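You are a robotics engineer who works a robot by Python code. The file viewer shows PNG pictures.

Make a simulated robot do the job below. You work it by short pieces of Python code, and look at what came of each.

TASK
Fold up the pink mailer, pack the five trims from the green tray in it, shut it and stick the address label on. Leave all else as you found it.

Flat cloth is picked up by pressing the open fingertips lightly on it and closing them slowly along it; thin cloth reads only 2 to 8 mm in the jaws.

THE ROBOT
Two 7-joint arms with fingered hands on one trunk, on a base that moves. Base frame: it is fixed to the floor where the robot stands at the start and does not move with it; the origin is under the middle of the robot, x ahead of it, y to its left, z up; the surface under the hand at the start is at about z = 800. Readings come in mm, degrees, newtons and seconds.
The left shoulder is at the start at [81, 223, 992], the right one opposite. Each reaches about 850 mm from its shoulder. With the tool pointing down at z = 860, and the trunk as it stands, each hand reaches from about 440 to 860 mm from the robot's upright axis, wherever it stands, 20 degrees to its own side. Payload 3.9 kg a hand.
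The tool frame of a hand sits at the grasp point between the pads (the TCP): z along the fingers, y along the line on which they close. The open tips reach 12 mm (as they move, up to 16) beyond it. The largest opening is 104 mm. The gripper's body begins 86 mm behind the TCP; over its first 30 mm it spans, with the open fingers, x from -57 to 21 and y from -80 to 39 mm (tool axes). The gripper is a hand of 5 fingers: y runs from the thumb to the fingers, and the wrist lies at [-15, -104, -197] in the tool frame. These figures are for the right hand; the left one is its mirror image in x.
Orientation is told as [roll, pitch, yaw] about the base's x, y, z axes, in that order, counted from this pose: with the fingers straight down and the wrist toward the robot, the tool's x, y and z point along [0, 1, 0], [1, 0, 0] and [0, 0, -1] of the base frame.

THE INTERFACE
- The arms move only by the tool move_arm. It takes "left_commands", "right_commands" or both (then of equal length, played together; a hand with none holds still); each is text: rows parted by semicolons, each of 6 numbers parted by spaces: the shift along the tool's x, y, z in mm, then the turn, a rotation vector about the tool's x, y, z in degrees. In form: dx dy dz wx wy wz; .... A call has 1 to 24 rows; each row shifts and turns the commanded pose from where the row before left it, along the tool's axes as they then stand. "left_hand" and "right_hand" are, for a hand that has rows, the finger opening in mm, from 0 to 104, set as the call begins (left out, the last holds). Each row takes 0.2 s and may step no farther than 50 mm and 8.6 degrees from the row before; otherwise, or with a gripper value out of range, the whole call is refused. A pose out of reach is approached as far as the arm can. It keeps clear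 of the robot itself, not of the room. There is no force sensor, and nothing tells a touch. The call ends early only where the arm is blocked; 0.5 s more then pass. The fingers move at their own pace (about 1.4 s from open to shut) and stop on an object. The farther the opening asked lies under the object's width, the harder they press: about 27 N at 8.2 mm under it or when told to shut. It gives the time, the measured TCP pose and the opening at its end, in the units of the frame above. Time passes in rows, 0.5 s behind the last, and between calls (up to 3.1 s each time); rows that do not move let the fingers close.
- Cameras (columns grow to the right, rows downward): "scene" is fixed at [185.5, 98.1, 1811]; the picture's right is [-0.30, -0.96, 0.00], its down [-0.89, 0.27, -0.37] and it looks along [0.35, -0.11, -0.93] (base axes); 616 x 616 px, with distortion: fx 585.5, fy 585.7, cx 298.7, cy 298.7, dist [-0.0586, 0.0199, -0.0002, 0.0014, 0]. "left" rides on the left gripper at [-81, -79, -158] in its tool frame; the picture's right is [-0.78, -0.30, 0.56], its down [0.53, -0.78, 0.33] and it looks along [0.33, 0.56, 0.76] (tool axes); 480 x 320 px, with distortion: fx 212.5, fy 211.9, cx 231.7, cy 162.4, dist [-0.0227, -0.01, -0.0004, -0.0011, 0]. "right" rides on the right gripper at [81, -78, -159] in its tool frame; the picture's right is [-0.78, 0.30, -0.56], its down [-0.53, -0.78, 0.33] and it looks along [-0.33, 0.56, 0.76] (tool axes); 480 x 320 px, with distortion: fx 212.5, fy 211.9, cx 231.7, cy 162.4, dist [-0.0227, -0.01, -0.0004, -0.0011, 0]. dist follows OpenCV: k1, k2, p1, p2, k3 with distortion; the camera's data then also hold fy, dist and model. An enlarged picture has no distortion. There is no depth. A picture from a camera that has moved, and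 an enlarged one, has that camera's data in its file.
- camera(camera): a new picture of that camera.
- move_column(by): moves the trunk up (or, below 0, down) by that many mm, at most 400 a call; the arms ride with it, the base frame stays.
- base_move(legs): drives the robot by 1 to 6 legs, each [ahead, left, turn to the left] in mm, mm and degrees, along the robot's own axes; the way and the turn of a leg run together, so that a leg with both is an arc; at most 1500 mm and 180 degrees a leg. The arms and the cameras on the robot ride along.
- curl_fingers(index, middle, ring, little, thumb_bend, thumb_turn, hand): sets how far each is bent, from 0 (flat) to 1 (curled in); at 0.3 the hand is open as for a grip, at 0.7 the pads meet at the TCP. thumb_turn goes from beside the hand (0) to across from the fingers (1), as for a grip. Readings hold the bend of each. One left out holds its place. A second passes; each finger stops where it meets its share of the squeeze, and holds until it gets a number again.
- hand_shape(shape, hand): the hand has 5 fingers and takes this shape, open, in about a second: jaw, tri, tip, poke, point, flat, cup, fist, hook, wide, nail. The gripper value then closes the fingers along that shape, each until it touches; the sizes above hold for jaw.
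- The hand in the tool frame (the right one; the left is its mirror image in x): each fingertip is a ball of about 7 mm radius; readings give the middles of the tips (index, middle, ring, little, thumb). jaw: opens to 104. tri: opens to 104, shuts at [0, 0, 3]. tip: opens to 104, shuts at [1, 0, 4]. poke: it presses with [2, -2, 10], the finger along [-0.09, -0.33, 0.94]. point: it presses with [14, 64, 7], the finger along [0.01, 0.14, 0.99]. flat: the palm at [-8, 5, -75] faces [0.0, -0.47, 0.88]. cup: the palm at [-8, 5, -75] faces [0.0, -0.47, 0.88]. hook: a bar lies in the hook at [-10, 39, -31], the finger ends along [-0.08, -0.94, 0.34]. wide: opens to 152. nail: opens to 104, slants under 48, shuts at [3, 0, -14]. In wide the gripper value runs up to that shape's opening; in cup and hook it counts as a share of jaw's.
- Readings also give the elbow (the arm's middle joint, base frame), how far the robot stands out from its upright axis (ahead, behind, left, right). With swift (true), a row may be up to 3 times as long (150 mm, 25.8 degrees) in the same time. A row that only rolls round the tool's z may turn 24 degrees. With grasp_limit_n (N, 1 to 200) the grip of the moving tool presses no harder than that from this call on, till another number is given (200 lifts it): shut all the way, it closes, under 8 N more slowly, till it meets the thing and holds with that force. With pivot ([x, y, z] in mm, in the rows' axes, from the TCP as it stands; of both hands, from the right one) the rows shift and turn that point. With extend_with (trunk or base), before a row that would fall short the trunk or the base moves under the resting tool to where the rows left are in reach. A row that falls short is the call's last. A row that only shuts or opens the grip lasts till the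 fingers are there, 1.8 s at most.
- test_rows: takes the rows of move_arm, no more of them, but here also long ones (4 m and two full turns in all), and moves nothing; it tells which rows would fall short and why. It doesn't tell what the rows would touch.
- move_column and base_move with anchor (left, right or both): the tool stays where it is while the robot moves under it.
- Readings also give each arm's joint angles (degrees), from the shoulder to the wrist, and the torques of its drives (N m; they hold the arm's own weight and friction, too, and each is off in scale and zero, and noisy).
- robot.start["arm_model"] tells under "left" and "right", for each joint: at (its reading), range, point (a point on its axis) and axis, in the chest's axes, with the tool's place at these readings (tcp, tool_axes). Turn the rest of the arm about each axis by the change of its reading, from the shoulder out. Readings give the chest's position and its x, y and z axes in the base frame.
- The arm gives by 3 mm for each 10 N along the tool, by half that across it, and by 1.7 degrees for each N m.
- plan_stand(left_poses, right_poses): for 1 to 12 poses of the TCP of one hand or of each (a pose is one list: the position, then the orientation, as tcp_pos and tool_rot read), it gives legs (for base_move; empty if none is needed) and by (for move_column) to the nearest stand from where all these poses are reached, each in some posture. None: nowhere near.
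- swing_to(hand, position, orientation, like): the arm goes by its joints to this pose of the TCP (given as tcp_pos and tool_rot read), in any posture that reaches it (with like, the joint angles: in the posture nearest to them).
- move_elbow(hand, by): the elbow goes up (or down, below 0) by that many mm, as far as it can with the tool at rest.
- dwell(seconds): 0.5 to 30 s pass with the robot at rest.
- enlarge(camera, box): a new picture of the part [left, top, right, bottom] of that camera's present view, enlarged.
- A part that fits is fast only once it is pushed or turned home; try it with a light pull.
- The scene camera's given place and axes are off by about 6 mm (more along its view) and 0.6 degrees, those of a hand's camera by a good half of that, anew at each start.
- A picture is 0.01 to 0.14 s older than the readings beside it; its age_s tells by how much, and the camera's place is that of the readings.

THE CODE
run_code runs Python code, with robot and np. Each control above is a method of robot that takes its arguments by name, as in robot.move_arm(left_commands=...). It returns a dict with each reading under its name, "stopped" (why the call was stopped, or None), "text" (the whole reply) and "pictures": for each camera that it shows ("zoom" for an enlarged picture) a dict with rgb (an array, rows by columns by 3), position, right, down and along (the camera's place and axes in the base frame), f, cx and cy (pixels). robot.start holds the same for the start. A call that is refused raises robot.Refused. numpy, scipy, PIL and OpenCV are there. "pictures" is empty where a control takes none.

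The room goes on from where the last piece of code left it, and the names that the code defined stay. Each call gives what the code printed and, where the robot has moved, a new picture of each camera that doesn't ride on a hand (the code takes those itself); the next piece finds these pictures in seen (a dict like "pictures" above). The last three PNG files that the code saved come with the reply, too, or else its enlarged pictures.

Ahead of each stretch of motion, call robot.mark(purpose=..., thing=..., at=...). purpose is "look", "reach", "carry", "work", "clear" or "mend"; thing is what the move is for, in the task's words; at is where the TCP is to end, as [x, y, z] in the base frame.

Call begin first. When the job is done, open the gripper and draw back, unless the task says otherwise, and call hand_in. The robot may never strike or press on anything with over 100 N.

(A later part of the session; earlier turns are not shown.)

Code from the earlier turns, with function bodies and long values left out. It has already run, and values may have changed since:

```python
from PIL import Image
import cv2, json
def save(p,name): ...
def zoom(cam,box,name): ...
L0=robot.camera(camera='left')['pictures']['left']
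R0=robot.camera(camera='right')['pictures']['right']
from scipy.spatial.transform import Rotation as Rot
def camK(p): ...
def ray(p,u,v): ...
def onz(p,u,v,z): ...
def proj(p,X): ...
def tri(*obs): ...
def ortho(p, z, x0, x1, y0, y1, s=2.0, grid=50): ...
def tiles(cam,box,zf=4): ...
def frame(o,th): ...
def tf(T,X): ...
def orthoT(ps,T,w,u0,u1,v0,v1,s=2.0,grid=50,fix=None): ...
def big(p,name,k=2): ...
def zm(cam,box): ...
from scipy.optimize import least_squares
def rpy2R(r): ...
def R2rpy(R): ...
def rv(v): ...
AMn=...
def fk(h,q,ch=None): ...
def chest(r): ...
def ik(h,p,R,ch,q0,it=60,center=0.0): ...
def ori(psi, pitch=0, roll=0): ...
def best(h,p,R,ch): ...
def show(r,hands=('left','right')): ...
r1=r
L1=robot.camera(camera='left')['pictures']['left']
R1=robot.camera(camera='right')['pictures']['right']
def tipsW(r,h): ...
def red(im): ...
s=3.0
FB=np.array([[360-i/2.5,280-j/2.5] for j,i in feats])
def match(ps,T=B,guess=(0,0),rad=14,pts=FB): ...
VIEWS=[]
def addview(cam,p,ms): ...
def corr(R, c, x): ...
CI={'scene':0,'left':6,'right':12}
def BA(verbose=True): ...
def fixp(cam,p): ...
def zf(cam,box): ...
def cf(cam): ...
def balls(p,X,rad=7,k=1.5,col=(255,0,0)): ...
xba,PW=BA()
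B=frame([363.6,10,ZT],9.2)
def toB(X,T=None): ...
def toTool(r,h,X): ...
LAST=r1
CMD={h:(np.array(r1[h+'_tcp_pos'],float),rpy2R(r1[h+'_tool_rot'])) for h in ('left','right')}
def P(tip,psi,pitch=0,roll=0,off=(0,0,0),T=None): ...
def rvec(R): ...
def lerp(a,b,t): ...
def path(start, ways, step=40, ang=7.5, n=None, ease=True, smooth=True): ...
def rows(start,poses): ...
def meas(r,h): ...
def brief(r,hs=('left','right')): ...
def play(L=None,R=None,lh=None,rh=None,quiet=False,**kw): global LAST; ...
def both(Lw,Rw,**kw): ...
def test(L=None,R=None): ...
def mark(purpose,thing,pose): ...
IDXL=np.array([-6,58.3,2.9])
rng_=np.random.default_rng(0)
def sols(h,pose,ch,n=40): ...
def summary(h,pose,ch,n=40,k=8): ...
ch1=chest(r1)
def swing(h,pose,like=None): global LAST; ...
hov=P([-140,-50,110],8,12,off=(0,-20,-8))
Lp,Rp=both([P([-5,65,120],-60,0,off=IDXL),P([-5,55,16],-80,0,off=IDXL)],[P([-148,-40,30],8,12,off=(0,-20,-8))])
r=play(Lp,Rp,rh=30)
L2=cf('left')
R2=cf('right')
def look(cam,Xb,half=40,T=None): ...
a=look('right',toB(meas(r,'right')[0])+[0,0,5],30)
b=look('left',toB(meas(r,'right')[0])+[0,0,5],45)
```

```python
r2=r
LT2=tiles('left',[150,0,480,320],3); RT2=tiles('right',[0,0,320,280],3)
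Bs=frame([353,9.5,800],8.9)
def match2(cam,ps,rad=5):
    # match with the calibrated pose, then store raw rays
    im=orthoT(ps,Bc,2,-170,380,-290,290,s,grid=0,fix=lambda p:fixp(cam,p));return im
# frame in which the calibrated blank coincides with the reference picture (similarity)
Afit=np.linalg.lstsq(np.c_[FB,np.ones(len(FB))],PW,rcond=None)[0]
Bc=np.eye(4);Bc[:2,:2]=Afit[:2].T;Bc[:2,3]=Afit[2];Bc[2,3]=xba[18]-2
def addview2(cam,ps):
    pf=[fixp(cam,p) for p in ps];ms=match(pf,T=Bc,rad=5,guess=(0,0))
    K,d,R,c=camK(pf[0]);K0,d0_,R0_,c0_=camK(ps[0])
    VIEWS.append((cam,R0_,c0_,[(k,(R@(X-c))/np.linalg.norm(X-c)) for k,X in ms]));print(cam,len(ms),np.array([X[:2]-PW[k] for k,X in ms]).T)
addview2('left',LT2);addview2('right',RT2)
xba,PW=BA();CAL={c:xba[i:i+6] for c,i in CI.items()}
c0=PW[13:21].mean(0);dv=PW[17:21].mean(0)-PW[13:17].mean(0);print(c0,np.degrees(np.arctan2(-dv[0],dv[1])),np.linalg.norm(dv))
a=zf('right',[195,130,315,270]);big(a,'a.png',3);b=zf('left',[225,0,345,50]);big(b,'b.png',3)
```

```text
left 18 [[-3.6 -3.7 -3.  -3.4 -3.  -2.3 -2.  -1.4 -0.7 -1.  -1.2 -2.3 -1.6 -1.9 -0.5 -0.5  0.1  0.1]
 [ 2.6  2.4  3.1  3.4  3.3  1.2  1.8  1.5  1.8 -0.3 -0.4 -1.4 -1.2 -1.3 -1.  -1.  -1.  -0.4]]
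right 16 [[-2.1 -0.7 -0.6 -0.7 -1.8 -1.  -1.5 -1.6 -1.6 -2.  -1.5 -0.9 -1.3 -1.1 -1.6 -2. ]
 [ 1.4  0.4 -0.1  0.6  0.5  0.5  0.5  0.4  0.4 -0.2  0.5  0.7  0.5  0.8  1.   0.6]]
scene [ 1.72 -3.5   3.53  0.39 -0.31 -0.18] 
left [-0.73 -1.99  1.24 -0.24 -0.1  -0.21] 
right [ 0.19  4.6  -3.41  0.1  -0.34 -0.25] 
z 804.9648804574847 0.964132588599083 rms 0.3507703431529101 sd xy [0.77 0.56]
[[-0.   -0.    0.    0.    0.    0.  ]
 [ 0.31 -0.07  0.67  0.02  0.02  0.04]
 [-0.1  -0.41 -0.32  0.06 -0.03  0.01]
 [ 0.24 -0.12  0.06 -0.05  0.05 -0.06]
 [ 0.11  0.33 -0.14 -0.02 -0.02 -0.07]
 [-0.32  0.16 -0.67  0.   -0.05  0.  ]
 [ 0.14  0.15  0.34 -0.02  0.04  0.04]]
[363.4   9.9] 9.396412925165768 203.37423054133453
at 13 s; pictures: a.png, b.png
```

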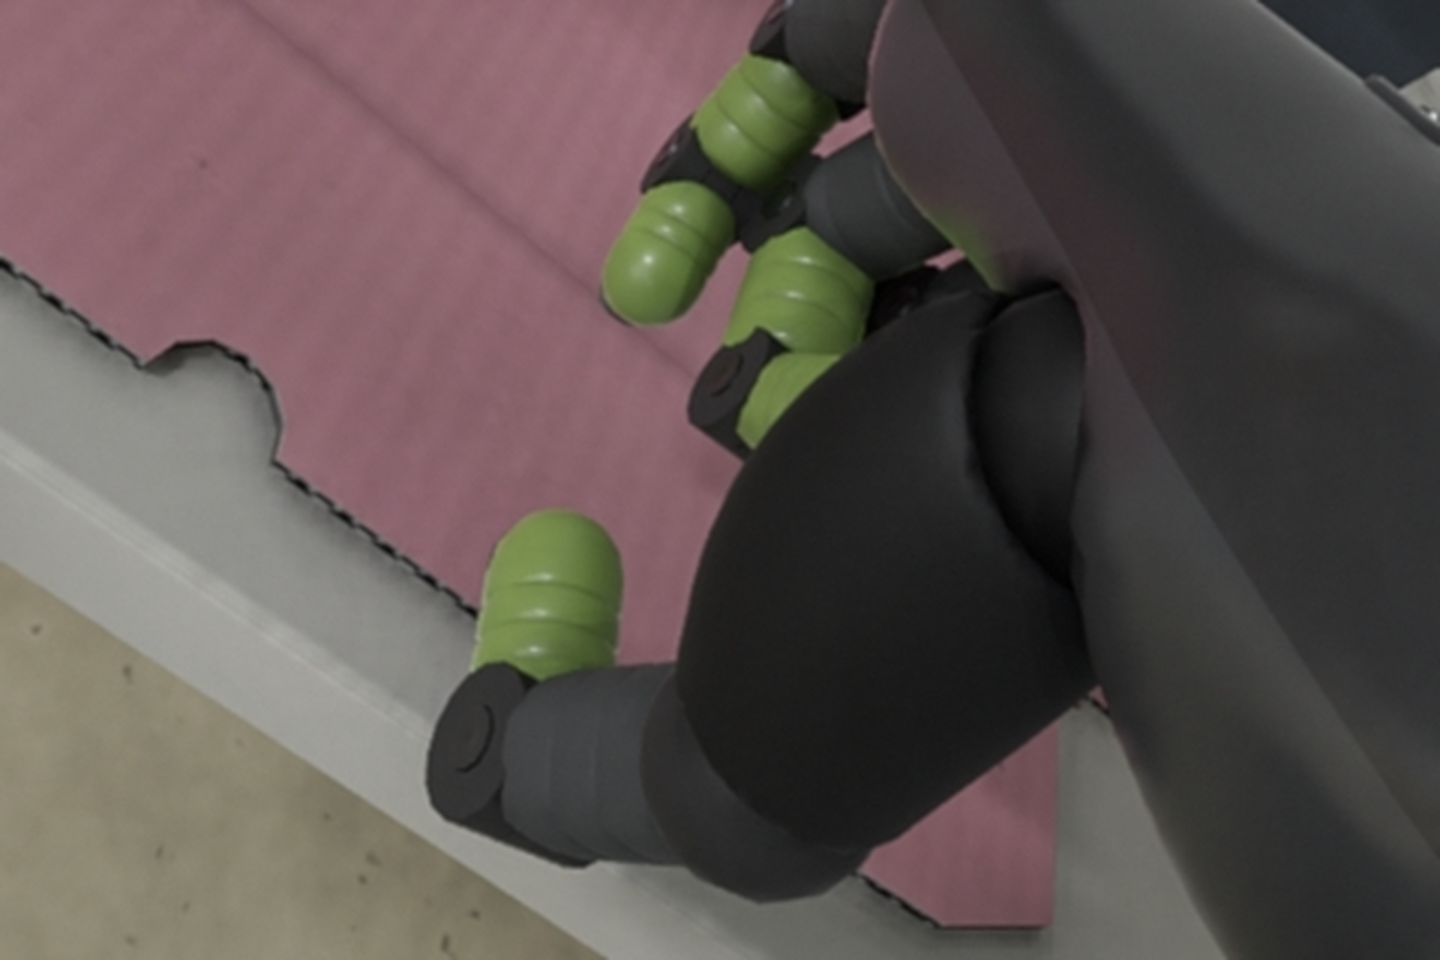

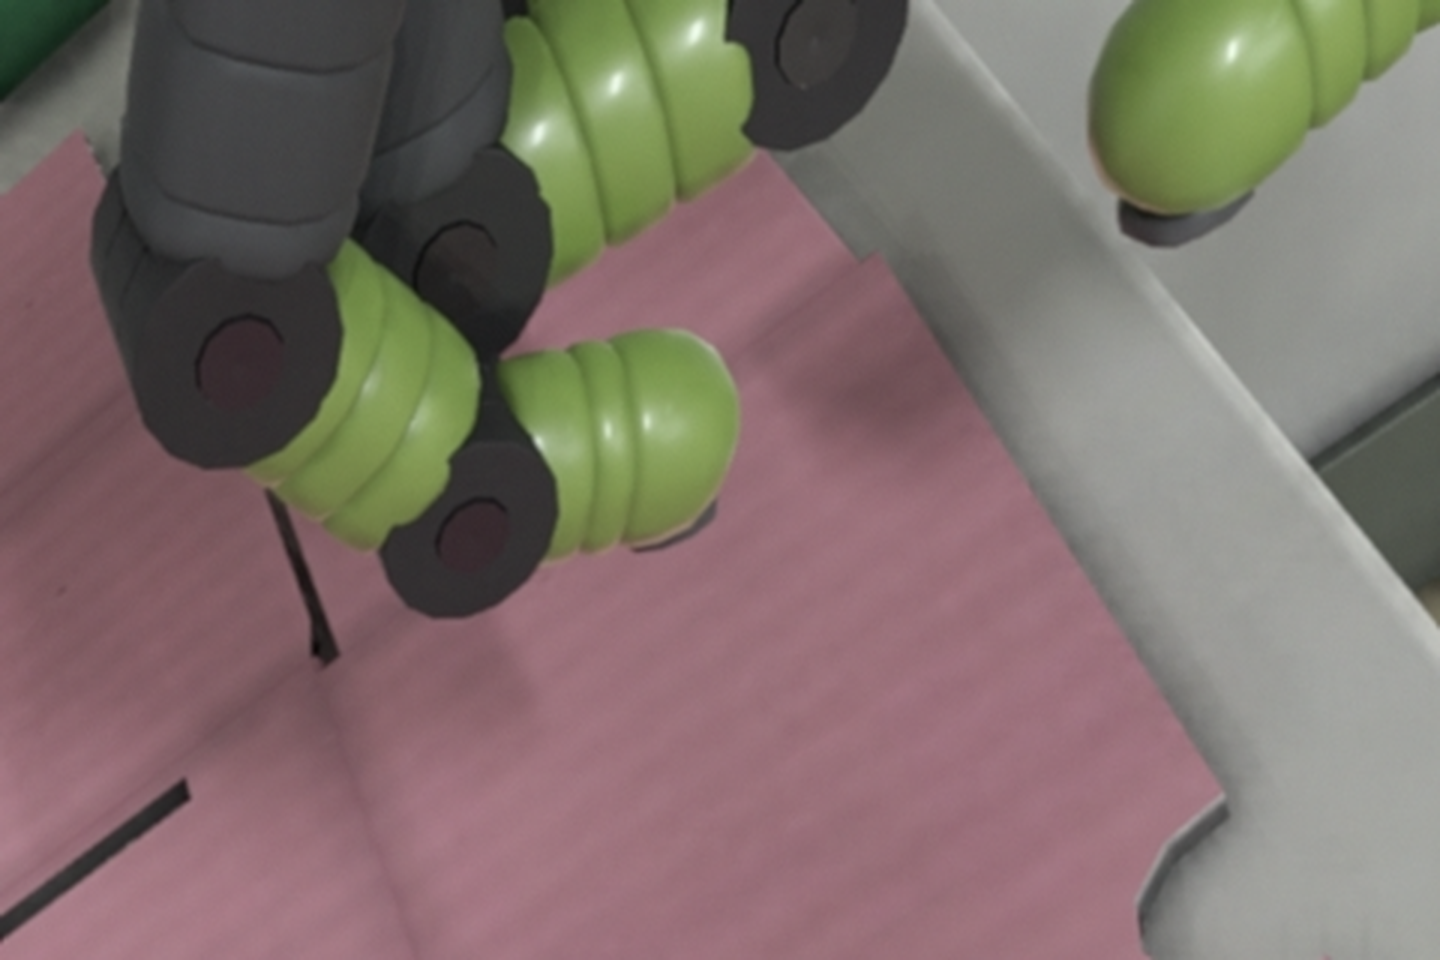

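```python
ZT=803.1;B=frame([363.4,9.9,ZT],9.35)
def tt(p,u,v,x,r,h):
    c,d=ray(p,u,v);c=toTool(r,h,c);d=d@rpy2R(r[h+'_tool_rot']);return c+d*(x-c[0])/d[0]
for n_,pa,pb in [('idx DIP',(668,155),(474,535)),('idx PIP',(772,18),(240,362)),('mid DIP',(722,373),(818,40)),('idx ball',(653,272),(655,425)),('thumb ball',(555,575),(1200,90))]:
    X,e=tri((a,pa[0]/3,pa[1]/3),(b,pb[0]/3,pb[1]/3));print(n_,toTool(r2,'right',X),e)
print('thumb pin',tt(a,472/3,738/3,12.5,r2,'right'),tt(a,472/3,738/3,14,r2,'right'))
for uv in [(1120,228),(1165,245),(1252,195),(1120,203)]: print('thumb nail',[tt(b,uv[0]/3,uv[1]/3,x,r2,'right') for x in (-2,2.6,7)])
for uv in [(716,510),(635,550)]: print('idx nail',[tt(b,uv[0]/3,uv[1]/3,x,r2,'right') for x in (-2,2.1,6)])
print(toTool(r2,'right',b['position']))
```

```text
idx DIP [  7.   39.6 -19. ] [0.0, 0.0]
idx PIP [  9.2  52.3 -39.9] [0.8, 0.8]
mid DIP [ -2.3   4.8 -32.7] [0.2, 0.2]
idx ball [  2.3  23.1 -16.5] [0.3, 0.3]
thumb ball [  1.9 -21.5 -16.7] [0.2, 0.2]
thumb pin [ 12.5 -46.5 -31. ] [ 14.  -47.3 -33.9]
thumb nail [array([ -2. , -17. ,  -7.7]), array([  2.6, -14.8, -10.6]), array([  7. , -12.7, -13.4])]
thumb nail [array([ -2. , -20.6,  -4.4]), array([  2.6, -18.3,  -7.4]), array([  7. , -16.1, -10.2])]
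thumb nail [array([ -2. , -27.8,  -4.3]), array([  2.6, -25.3,  -7.3]), array([  7. , -23. , -10.1])]
thumb nail [array([ -2. , -17.1,  -9.5]), array([  2.6, -14.9, -12.4]), array([  7. , -12.8, -15.1])]
idx nail [array([-2. , 18.1, -4.4]), array([ 2.1, 19.3, -7.1]), array([ 6. , 20.5, -9.6])]
idx nail [array([-2. , 25.2, -5. ]), array([ 2.1, 26.4, -7.7]), array([  6. ,  27.4, -10.2])]
[ 203.3   81.7 -136.6]
at 13 s; pictures: none, as the robot has not moved
```

```python
NT=np.array([2.6,-17,-6.8])
pl=P([-5,55,7.0],-80,0,off=IDXL);pr=P([-143,-40,-0.5],5,12,off=NT)
mark('reach','base and front wall of the pink mailer',pr)
Lp,Rp=both([pl],[pr],step=12)
r=play(Lp,Rp);print(r['left_bend'],r['right_bend'],r['left_fingertips'],r['right_fingertips'])
a=look('right',[-138,-38,2],22);big(a,'a.png',2);b=look('left',[-138,-38,5],22);big(b,'b.png',2)
```

```text
t 14.7 stopped None
  left tcpB [-10.5 113.   14.1] err [-1.3 -0.5  4.2] [ 0.  -0.3 -0. ] gap 103.6 idx [-6.3 54.5 11.3] mid [11.1 57.2 10.4] thb [-21.3 171.1  12.2] 
    q [66.6, 35.6, -55.3, 88.0, 86.7, -73.6, -38.6] tq [16.57, 1.98, 7.02, 1.42, 0.56, 0.45, -0.07]
  right tcpB [-125.6  -41.5   -5.5] err [-0.8 -0.5 -1.9] [-0.   0.2  0.2] gap 30.4 idx [-106.5  -37.7   13.3] mid [-138.6  -51.5   40.1] thb [-151.2  -41.3    4.3] 
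    q [85.8, 29.0, -104.8, 131.8, 21.0, -92.1, 102.5] tq [14.42, 0.15, 5.75, 2.43, -0.95, -0.16, -0.01]
[0.3, 0.3, 0.3, 0.3, 0.3, 0.97] [0.7, 0.93, 0.95, 0.96, 0.5, 1.0] [[-6.0, 58.3, 2.9], [11.6, 58.7, 3.9], [28.4, 60.5, 0.6], [42.4, 56.9, -19.2], [-0.6, -59.1, 1.8]] [[2.1, 22.8, -14.4], [-8.7, -4.2, -47.5], [-25.6, -7.0, -56.0], [-36.3, -7.9, -60.7], [2.6, -22.9, -14.8]]
at 15 s; pictures: scene, a.png, b.png
```

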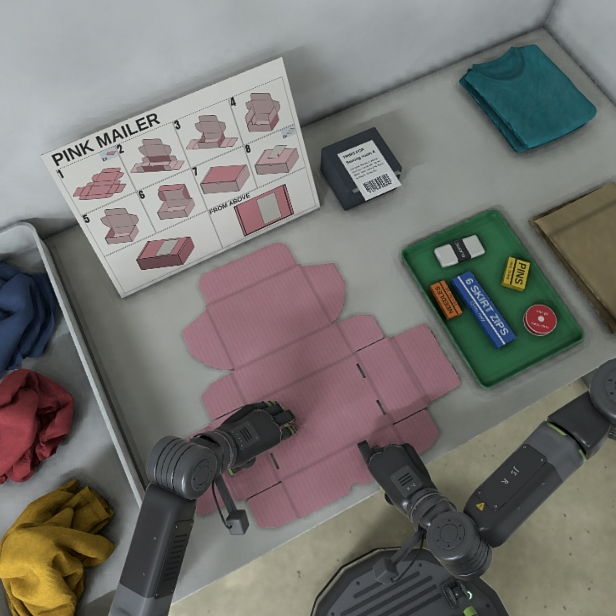

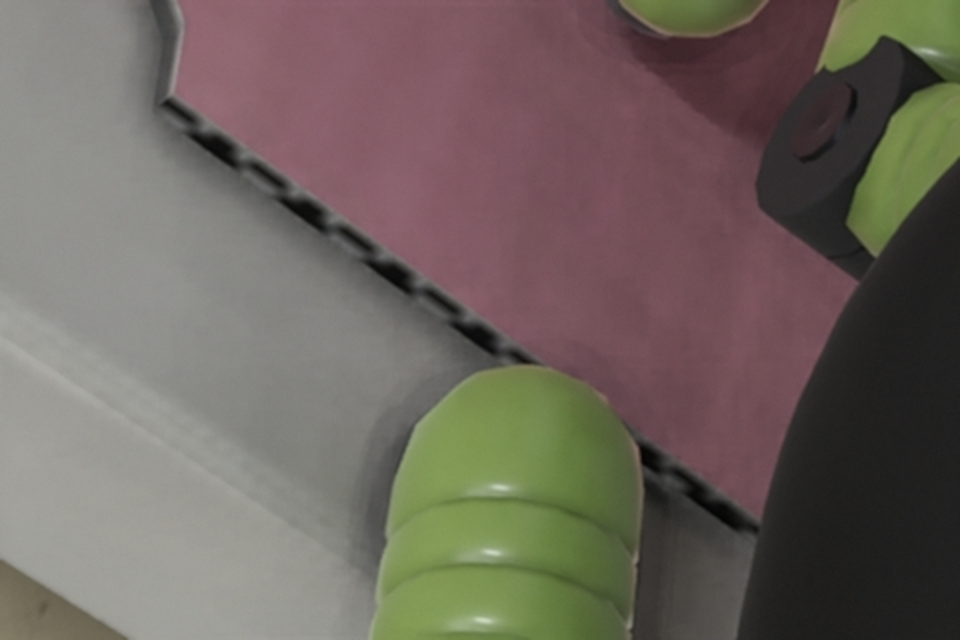

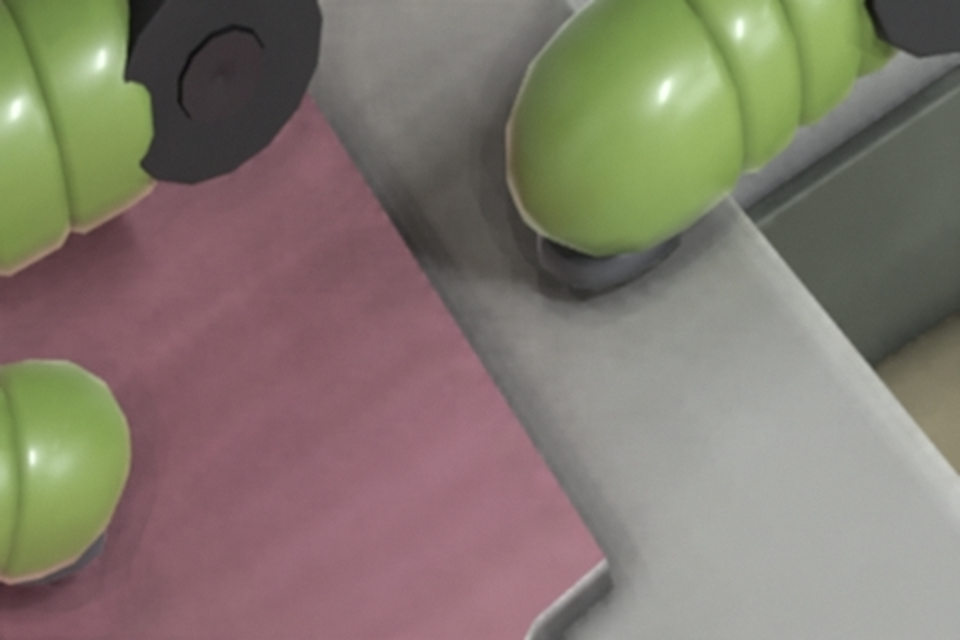

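```python
r3=r
for rr in (r2,r3):
    for h in ('left','right'):
        p,R,pts,axs=fk(h,rr[h+'_joint angles'],chest(rr));p2=fk(h,rr[h+'_joint angles'],chest(r2))[0];print(h,toB(p),toB(p2),toB(meas(rr,h)[0]),rr['chest position'])
def force(ra,rb,h):
    p,R,pts,axs=fk(h,rb[h+'_joint angles'],chest(rb));J=np.cross(axs,p-pts)/1000
    dt=np.array(rb[h+'_joint torques'])-np.array(ra[h+'_joint torques']);w=np.array([1,1,1,1.5,4,4,4.])
    F=np.linalg.lstsq(J*w[:,None],-dt*w,rcond=None)[0];return F@B[:3,:3]
print(force(r2,r3,'left'),force(r2,r3,'right'))
a=look('right',[5,56,8],25);big(a,'a.png',2);b=look('right',[-21,171,8],25);big(b,'b.png',2)
c=look('left',[10,56,8],30);big(c,'c.png',2)
```

```text
left [-11.5 111.2  22.1] [-11.5 111.2  22.1] [ -9.1 111.7  19.5] [-163.1, -70.5, 1089.7]
right [-129.6  -36.1   28.5] [-129.6  -36.1   28.5] [-128.1  -36.4   26.5] [-163.1, -70.5, 1089.7]
left [-11.8 112.9  15.5] [-11.7 112.9  16.3] [-10.5 113.   14.1] [-163.0, -70.5, 1089.2]
right [-127.9  -40.8   -3.3] [-127.8  -40.8   -2.5] [-125.6  -41.5   -5.5] [-163.0, -70.5, 1089.2]
[-0.3  0.6 -0. ] [ 1.1  0.5 -1.1]
at 15 s; pictures: a.png, b.png, c.png
```

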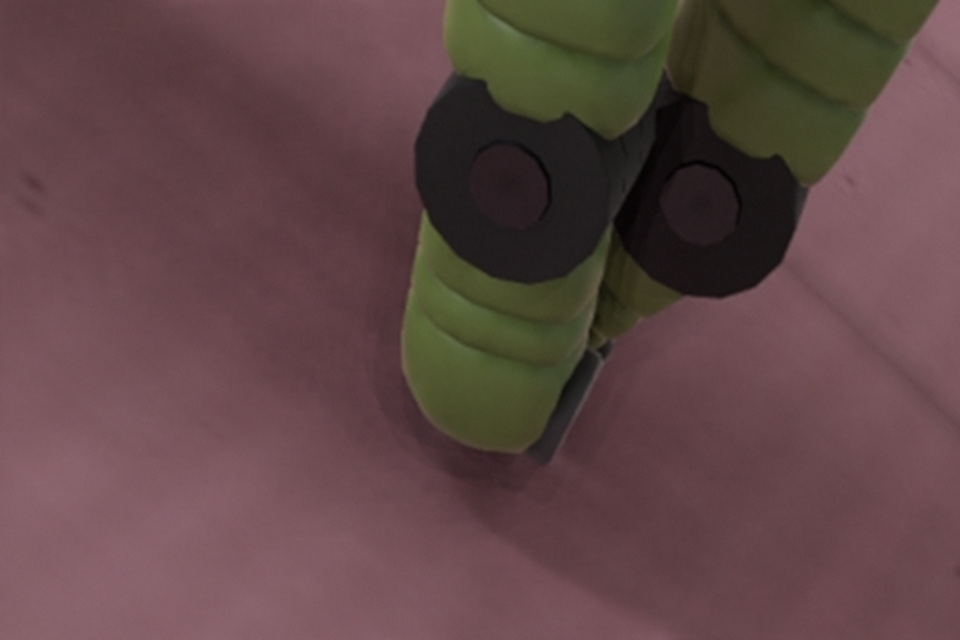

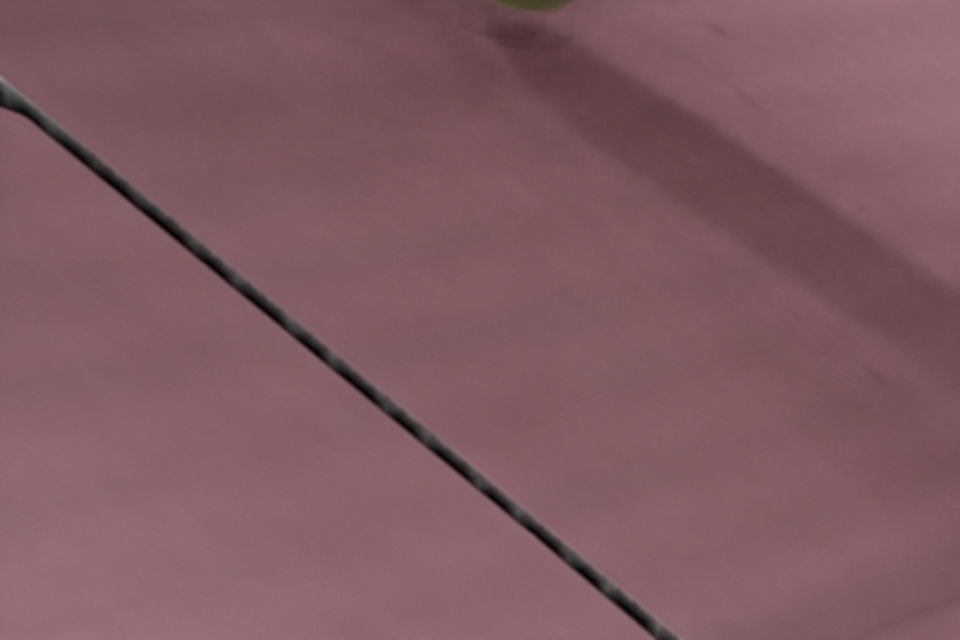

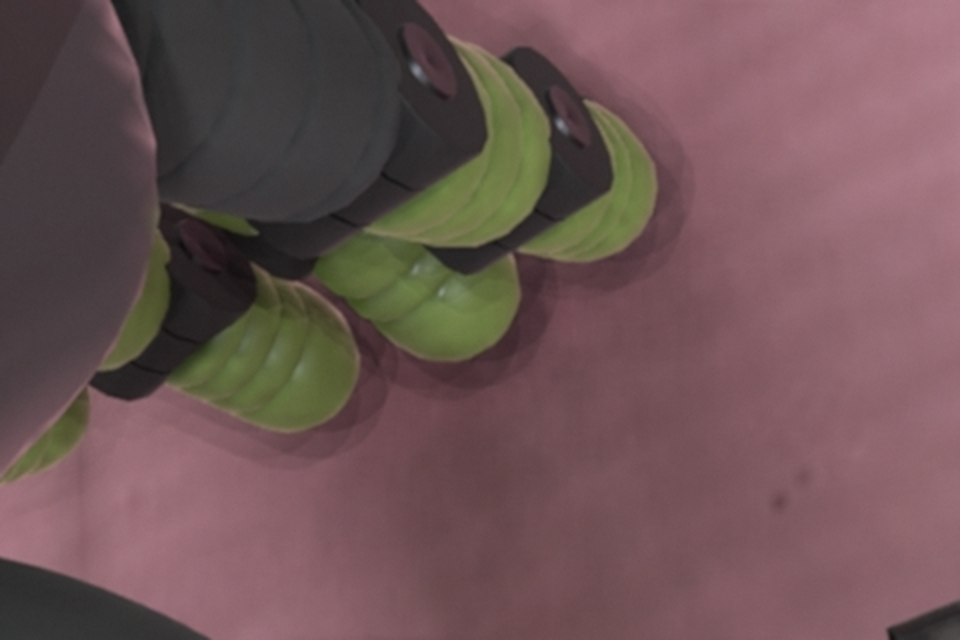

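```python
rc=robot.camera(camera='left');print(rc.keys());print(rc['text'])
MOUNT={}
for h,pp in (('left',L1),('right',R1)):
    p,R=meas(r1,h);K,d,Rc,c=camK(pp);MOUNT[h]=(R.T@(c-p),Rc@R)
    print(MOUNT[h])
def nowpose(h):
    pp=robot.camera(camera=h)['pictures'][h];K,d,Rc,c=camK(pp);R=Rot.from_matrix(Rc.T@MOUNT[h][1]).as_matrix();return c-R@MOUNT[h][0],R
for h in MOUNT: print(toB(nowpose(h)[0]),toB(CMD[h][0]),toB(meas(r3,h)[0]))
```

```text
dict_keys(['stopped', 'text', 'taken', 'pictures'])
taken
(array([ -82.9,  -79.6, -158.5]), array([[-0.8, -0.3,  0.6],
       [ 0.5, -0.8,  0.3],
       [ 0.3,  0.6,  0.8]]))
(array([  81.3,  -78.7, -159. ]), array([[-0.8,  0.3, -0.6],
       [-0.5, -0.8,  0.3],
       [-0.3,  0.6,  0.8]]))
[-10.1 110.2  15.3] [ -9.2 113.5   9.9] [-10.5 113.   14.1]
[-125.7  -41.7   -5.2] [-124.8  -41.    -3.6] [-125.6  -41.5   -5.5]
at 15 s; pictures: none, as the robot has not moved
```

```python
FBB=toB(np.c_[PW,np.full(len(PW),xba[18])])
Afit=np.linalg.lstsq(np.c_[FB,np.ones(len(FB))],PW,rcond=None)[0]
Bc=np.eye(4);Bc[:2,:2]=Afit[:2].T;Bc[:2,3]=Afit[2];Bc[2,3]=xba[18]-2
MNT={'left':(np.array([-81,-79,-158.]),None),'right':(np.array([81,-78,-159.]),None)}
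for h,pp in (('left',L0),('right',R0)):
    Rs=[camK(q)[2]@meas(rr,h)[1] for q,rr in ((pp,robot.start),(L1 if h=='left' else R1,r1),((LT2 if h=='left' else RT2)[0],r2))]
    MNT[h]=(MNT[h][0],Rot.from_matrix(Rs).mean().as_matrix())
def cam2tool(h,Rc,c):
    # true camera pose -> tool pose
    x=CAL[h];Rn=rv(x[3:6])@Rc;cn=c-Rn.T@x[:3];R=Rot.from_matrix(Rn.T@MNT[h][1]).as_matrix();return cn-R@MNT[h][0],R
def pnp(h,ps,keep=None):
    pf=[fixp(h,p) for p in ps];ms=match(pf,T=Bc,rad=7,guess=(0,0))
    if keep is not None: ms=[m for m in ms if m[0] in keep]
    K,d,R,c=camK(pf[0]);D=np.array([(R@(X-c))/np.linalg.norm(X-c) for k,X in ms]);Pw=np.array([np.r_[PW[k],xba[18]] for k,X in ms])
    def res(x):
        R2,c2=corr(R,c,x);return np.r_[np.cross(D@R2,Pw-c2).ravel()/0.25,x[:3]/3,x[3:]/0.4]
    o=least_squares(res,np.zeros(6),loss='soft_l1');R2,c2=corr(R,c,o.x);p,Rt=cam2tool(h,R2,c2)
    print(h,len(ms),'tcpB',toB(p),'rot',rvec(Rt@CMD[h][1].T),'rms',np.sqrt(np.mean(o.fun**2)).round(2));return p,Rt
pnp('left',LT2);pnp('right',RT2)
LT3=tiles('left',[150,0,480,320],3); RT3=tiles('right',[0,0,320,280],3)
pl3=pnp('left',LT3);pr3=pnp('right',RT3)
print(toB(pr3[0]+pr3[1]@NT),toB(pl3[0]+np.array(r3['left_fingertips'])@pl3[1].T))
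```

```text
left 18 tcpB [-10.6 110.8  20.2] rot [-0.  -0.3 -0.1] rms 0.45
right 16 tcpB [-127.3  -36.9   26.1] rot [-0.  -0.   2.7] rms 0.5
left 18 tcpB [-11.3 111.7  14. ] rot [-0.  -0.2 -0.1] rms 0.9
right 14 tcpB [-125.4  -41.6   -5.5] rot [-0.2  0.2  0.2] rms 1.23
[-143.6  -40.7   -2.3] [[ -7.1  53.2  11.2]
 [ 10.3  55.9  10.3]
 [ 27.1  57.   13.6]
 [ 40.2  63.   33.5]
 [-22.1 169.8  12.1]]
at 15 s; pictures: 179_zoom.png, 180_zoom.png, 181_zoom.png
```

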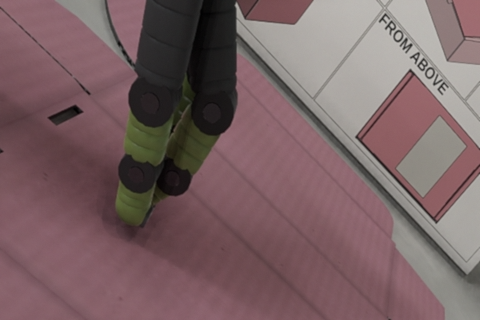

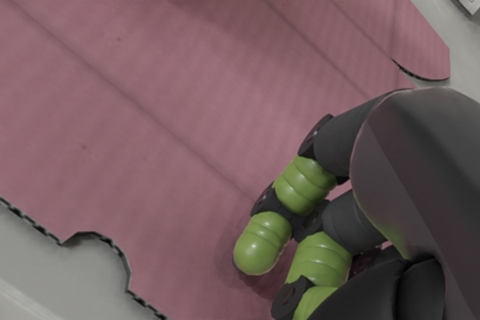

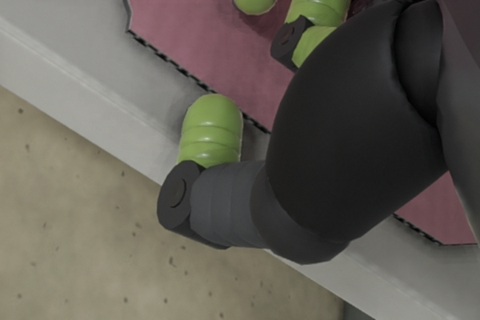

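```python
def shift(pose,d,T=None): return pose[0]+(B if T is None else T)[:3,:3]@np.array(d,float),pose[1]
r=play([shift(CMD['left'],[0,0,-5])],[shift(CMD['right'],[0,0,-2])]);r4=r
print(force(r3,r4,'left'),force(r3,r4,'right'));print(r['left_fingertips'],r['right_fingertips'],r['chest position'])
a=look('right',[5,56,8],25);b=look('left',[-138,-38,5],22)
Image.fromarray(np.hstack([a['rgb'],b['rgb']])).resize((1920,640),Image.LANCZOS).save('a.png')
```

```text
t 15.3 stopped None
  left tcpB [ -9.7 111.8   9.1] err [-0.5 -1.7  4.2] [-0.6 -0.8 -0. ] gap 103.5 idx [-5.5 53.3  7. ] mid [11.9 55.9  6.1] thb [-20.5 169.8   6.5] 
    q [65.9, 35.6, -55.1, 87.9, 86.7, -72.8, -39.2] tq [12.98, 2.85, 5.26, 0.9, 0.3, 0.06, -0.12]
  right tcpB [-126.2  -42.    -6.1] err [-1.4 -0.9 -0.5] [-0.   0.2  0.2] gap 30.2 idx [-107.1  -38.1   12.7] mid [-139.2  -51.9   39.5] thb [-151.8  -41.7    3.7] 
    q [85.7, 29.0, -104.8, 131.6, 20.9, -91.9, 102.5] tq [13.85, 0.33, 5.2, 2.01, -0.58, -0.15, -0.07]
[0.5 0.3 5.7] [-0.3  0.2  2.4]
[[-6.0, 58.3, 2.9], [11.6, 58.7, 3.9], [28.4, 60.5, 0.6], [42.4, 56.9, -19.2], [-0.6, -59.1, 1.8]] [[2.1, 22.8, -14.4], [-8.7, -4.2, -47.5], [-25.6, -7.0, -56.0], [-36.3, -7.9, -60.7], [2.6, -22.9, -14.8]] [-163.7, -70.3, 1087.0]
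at 15 s; pictures: scene, a.png
```

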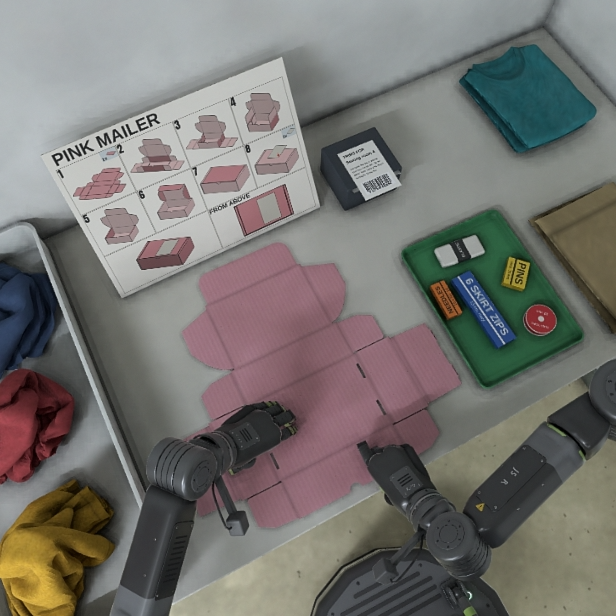

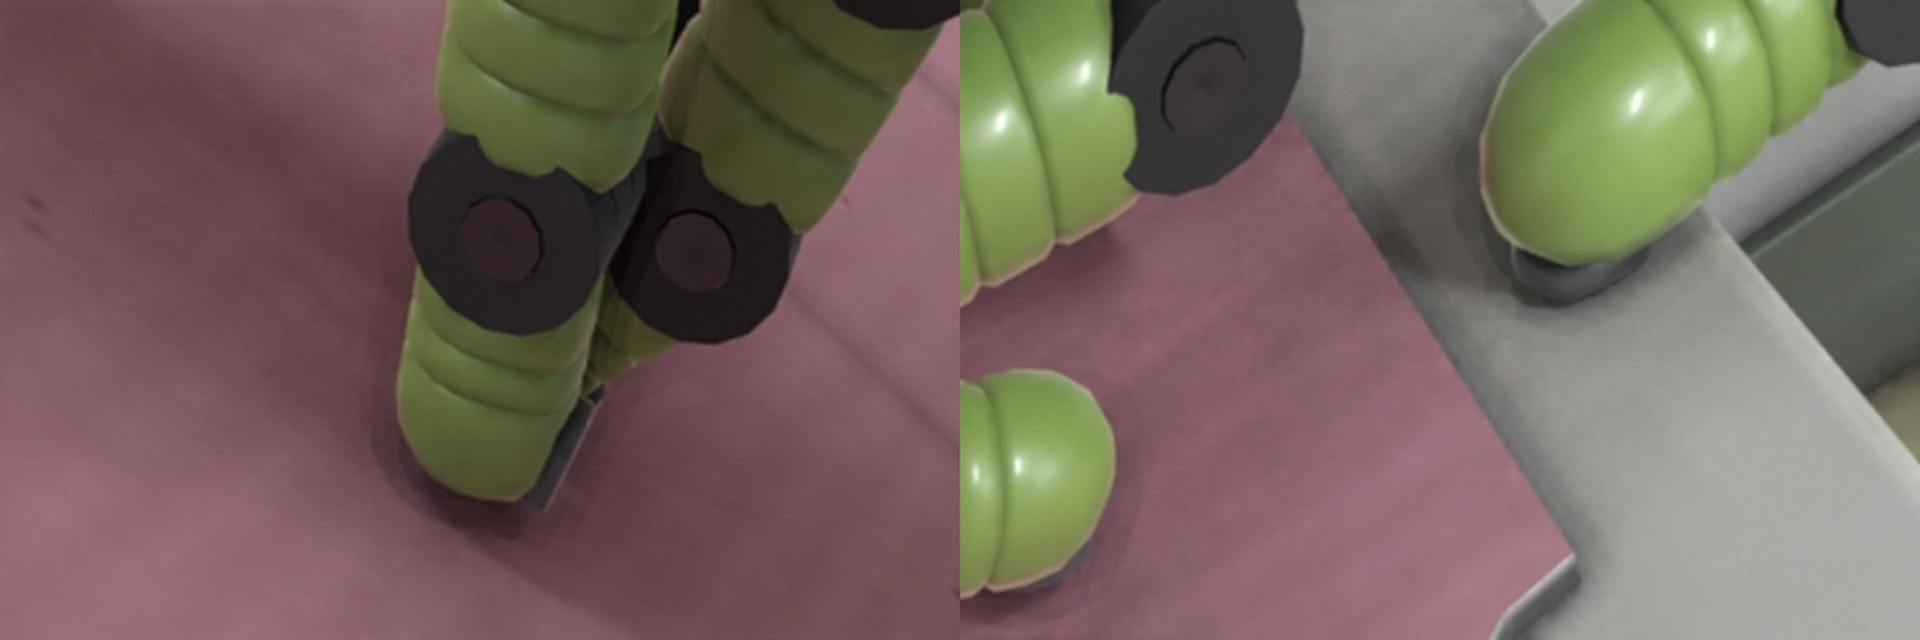

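```python
tgt=shift(CMD['right'],[11.5,0,0])
mark('work','front wall of the pink mailer',tgt)
r=play(None,path(CMD['right'],[tgt],step=5));r5=r
print(force(r3,r5,'left'),force(r3,r5,'right'))
a=look('right',[-138,-30,2],30);b=look('left',[-136,-38,5],22)
Image.fromarray(np.hstack([a['rgb'],b['rgb']])).resize((1920,640),Image.LANCZOS).save('a.png')
```

```text
t 16.7 stopped None
  right tcpB [-116.8  -41.1   -5.4] err [-3.5 -0.   0.2] [-0.1  0.4  0.3] gap 30.2 idx [-97.7 -37.2  13.3] mid [-129.6  -51.    40.3] thb [-143.5  -42.1    3.9] 
    q [86.0, 29.3, -104.1, 130.1, 21.7, -90.2, 101.2] tq [14.52, 0.35, 5.58, 0.81, -1.3, -0.08, 0.01]
[1.  0.3 5.6] [-4.5 -1.5  3.3]
at 17 s; pictures: scene, a.png
```

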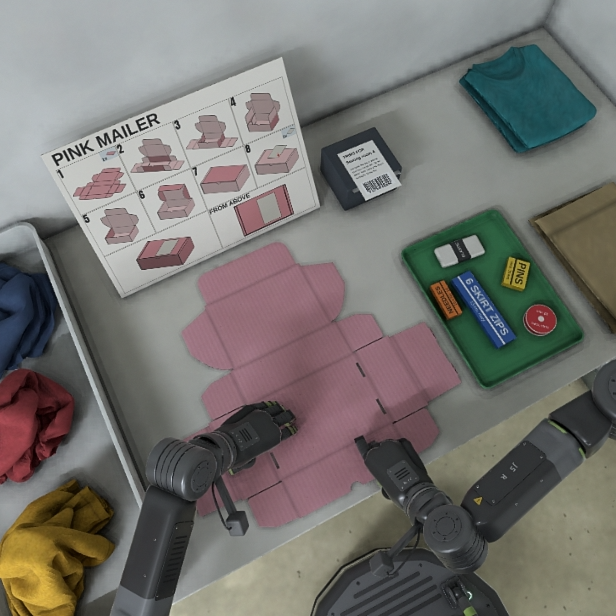

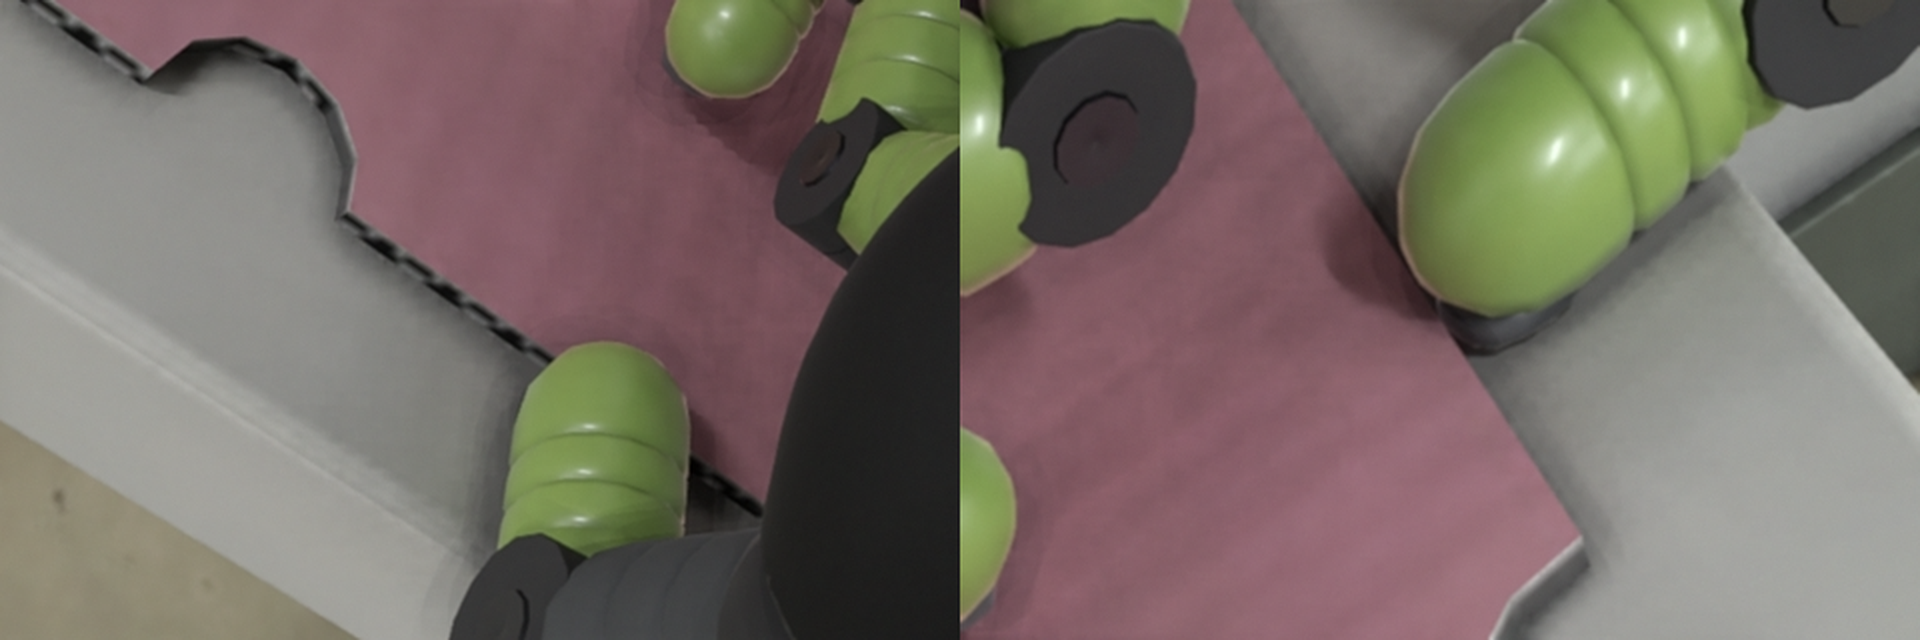

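```python
n0=toB(CMD['right'][0]+CMD['right'][1]@NT);print(n0)
def fw(th,rad,v=-40,psi=5,pit=12,c=(-67.0,-2.0)):
    t=np.radians(th);return P([c[0]-rad*np.cos(t),v,c[1]+rad*np.sin(t)],psi,pit,off=NT)
seq=[fw(2,64.5),fw(6,64.5),fw(12,64.7),fw(20,65)]
mark('work','front wall of the pink mailer',seq[-1])
r=play(None,seq);r6=r
print(force(r3,r6,'left'),force(r3,r6,'right'))
a=look('right',[-130,-30,20],45);b=look('left',[-120,-38,20],40)
Image.fromarray(np.hstack([a['rgb'],b['rgb']])).resize((1920,640),Image.LANCZOS).save('a.png')
```

```text
[-131.5  -40.    -2.5]
t 18.0 stopped None
  right tcpB [-109.9  -40.7   16.5] err [ 0.   0.3 -0.6] [-0.1  0.2  0.2] gap 30.8 idx [-90.8 -36.8  35.3] mid [-122.9  -50.5   62.2] thb [-135.7  -40.9   26.9] 
    q [89.0, 29.5, -102.3, 130.6, 25.5, -90.6, 100.3] tq [15.32, -0.73, 6.07, 1.97, -0.92, -0.21, 0.03]
[ 2.2 -1.   4.5] [-0.5 -0.2 -0.2]
at 18 s; pictures: scene, a.png
```

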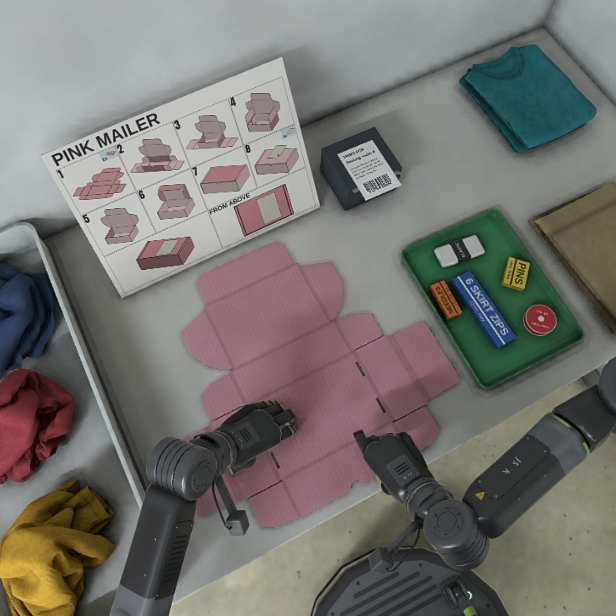

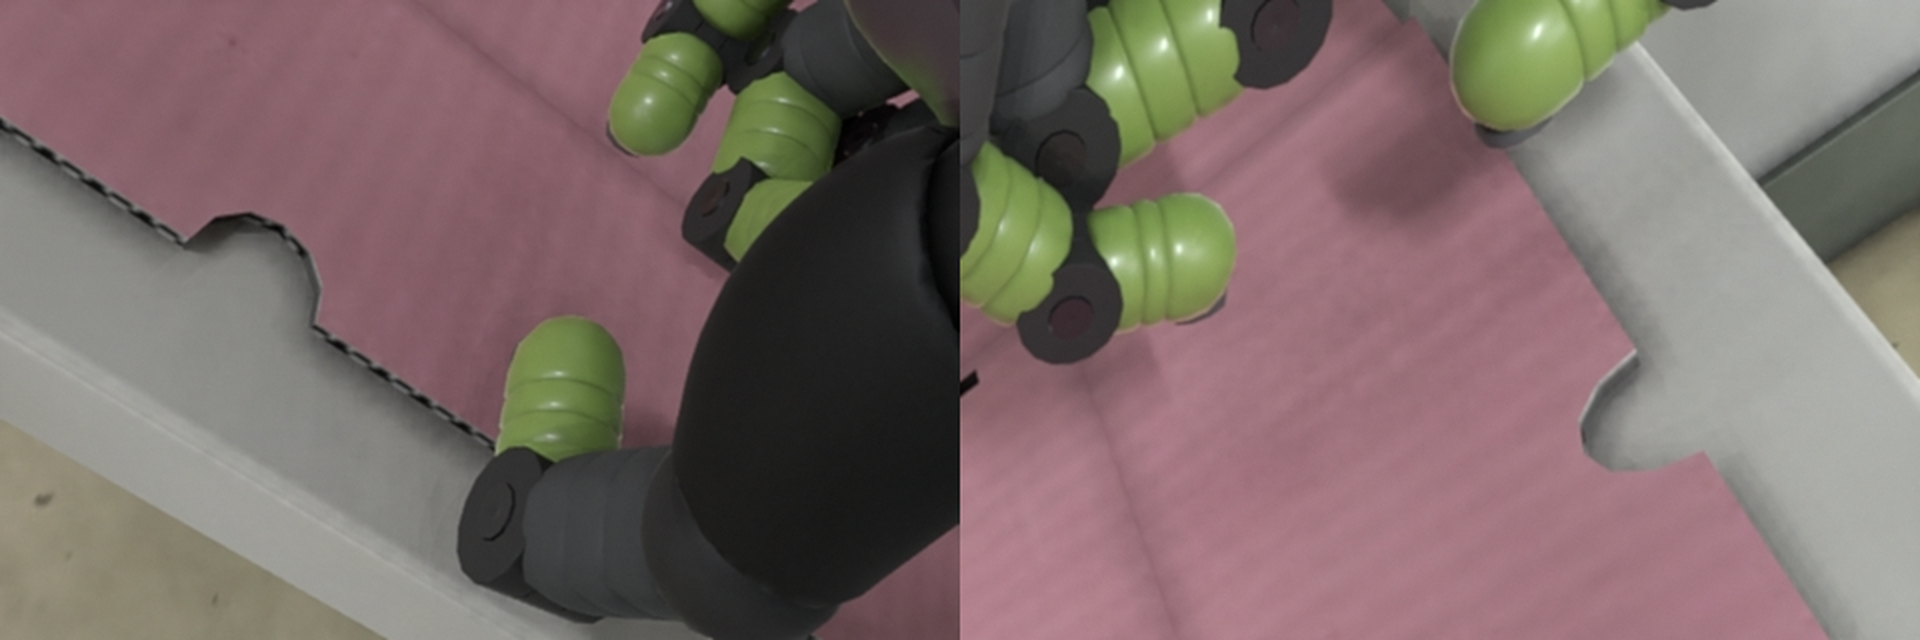

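```python
def Hm(R=np.eye(3),t=(0,0,0)):
    T=np.eye(4);T[:3,:3]=R;T[:3,3]=t;return T
# panel frames: x outward from hinge, y along hinge, z = inner face normal
def hinge(t,yaw,ang): return Hm(rv([0,0,yaw]),t)@Hm(rv([0,-ang,0]))
A0=dict(f=0,b=0,lid=0,tuck=0,flL=0,flR=0,eFL=0,eFR=0,eBL=0,eBR=0,oL=0,oR=0,sL=0,sR=0,iL=0,iR=0)
def rect(x,y0,y1=None):
    y1=y0 if y1 is None else y1; return [(0,-y0),(x,-y1),(x,y1),(0,y0)]
EAR=[(0,2.5),(60,2.5),(64,6),(64,50.5),(39.5,63),(0,65.5)]
FLP=[(0,2),(10,4),(21,10),(34,21),(46,37),(58.5,59.5),(58.5,107),(0,127)]
def model(a,T):
    a={**A0,**a};M={};T=T@Hm(t=(0,0,1.0))
    M['base']=(T,[(-69,-108),(69,-108),(69,108),(-69,108)])
    for su in(-1,1):
        for sv in(-1,1): M['slot%d%d'%(su,sv)]=(T,[(su*22.4,sv*99.3),(su*50.2,sv*99.3),(su*50.2,sv*104),(su*22.4,sv*104)])
    F=T@hinge((-69,0,0),180,a['f']);M['f']=(F,[(0,-105.3),(67.7,-105.3),(67.7,-10),(60,-7),(57.5,0),(60,7),(67.7,10),(67.7,105.3),(0,105.3)])
    K=T@hinge((69,0,0),0,a['b']);M['b']=(K,rect(68.3,105.3))
    for nm,W,sg in (('eFL',F,-1),('eFR',F,1),('eBL',K,1),('eBR',K,-1)):
        M[nm]=(W@hinge((0,sg*105.3,0),sg*90,a[nm]),[(x,-sg*y) for x,y in EAR])
    Ld=K@hinge((68.3,0,0),0,a['lid']);M['lid']=(Ld,rect(133.6,97))
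    for nm,sg in(('flL',1),('flR',-1)): M[nm]=(Ld@hinge((0,sg*97,0),sg*90,a[nm]),[(x,-sg*y) for x,y in FLP])
    M['tuck']=(Ld@hinge((133.6,0,0),0,a['tuck']),[(0,-92),(42,-92),(55,-85),(62,-72),(62,72),(55,85),(42,92),(0,92)])
    for S,sg in(('L',1),('R',-1)):
        O=T@hinge((0,sg*108,0),sg*90,a['o'+S]);M['o'+S]=(O,rect(68.5,70))
        Sp=O@hinge((68.5,0,0),0,a['s'+S]);M['s'+S]=(Sp,rect(6.4,66))
        M['i'+S]=(Sp@hinge((6.4,0,0),0,a['i'+S]),[(0,-66),(65.4,-63.3),(65.4,-50),(68.4,-48),(68.4,-25),(65.4,-23),(65.4,23),(68.4,25),(68.4,48),(65.4,50),(65.4,63.3),(0,66)])
    return M
def polys(M): return {k:tf(T,np.c_[np.array(pl,float),np.zeros(len(pl))]) for k,(T,pl) in M.items()}
def wire(p,a,T,k=1.5,col=(0,255,255),only=None,im=None):
    if im is None: im=cv2.resize(np.ascontiguousarray(p['rgb']),None,fx=k,fy=k,interpolation=cv2.INTER_CUBIC)
    for nm,X in polys(model(a,T)).items():
        if only and nm not in only: continue
        Xd=np.vstack([np.linspace(X[i],X[(i+1)%len(X)],6) for i in range(len(X))])
        dep=(Xd-p['position'])@p['along'];Y=Xd-p['position'];ok=dep>0.35*np.linalg.norm(Y,axis=1)
        uv=(proj(p,Xd)+0.5)*k-0.5
        for i in range(len(Xd)-1):
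            if ok[i] and ok[i+1]: cv2.line(im,tuple(np.round(uv[i]*16).astype(int)),tuple(np.round(uv[i+1]*16).astype(int)),col,1,cv2.LINE_AA,4)
    return im
ZT=801.0;B=frame([363.4,9.9,ZT],9.35);B0=B.copy()
def blankpose(T,keep=None,box=[150,220,480,616],rad=9):
    # T: guess; returns the refined frame from the flat corners seen by the scene camera
    ps=[fixp('scene',p) for p in tiles('scene',box,3)]
    Tc=T@np.linalg.inv(B0)@Bc;ms=match(ps,T=Tc,rad=rad)
    if keep is not None: ms=[m for m in ms if m[0] in keep]
    src=toB(np.c_[PW,np.zeros(len(PW))],B0)[[k for k,_ in ms],:2];dst=np.array([X[:2] for _,X in ms])
    def res(x): return (src@frame([0,0,0],x[2])[:2,:2].T+x[:2]-dst).ravel()
    o=least_squares(res,[T[0,3],T[1,3],np.degrees(np.arctan2(T[1,0],T[0,0]))],loss='cauchy',f_scale=0.5)
    print('blank',o.x,'n',len(ms),'res',np.median(np.abs(o.fun)).round(2));return frame([o.x[0],o.x[1],ZT],o.x[2])
Bn=blankpose(B)
Image.fromarray(wire(zf('scene',[160,230,470,540]),{},Bn@Hm(t=(0,0,2.5)),2)).save('a.png')
```

```text
blank [365.9   9.5  10. ] n 29 res 0.05
at 18 s; pictures: a.png
```

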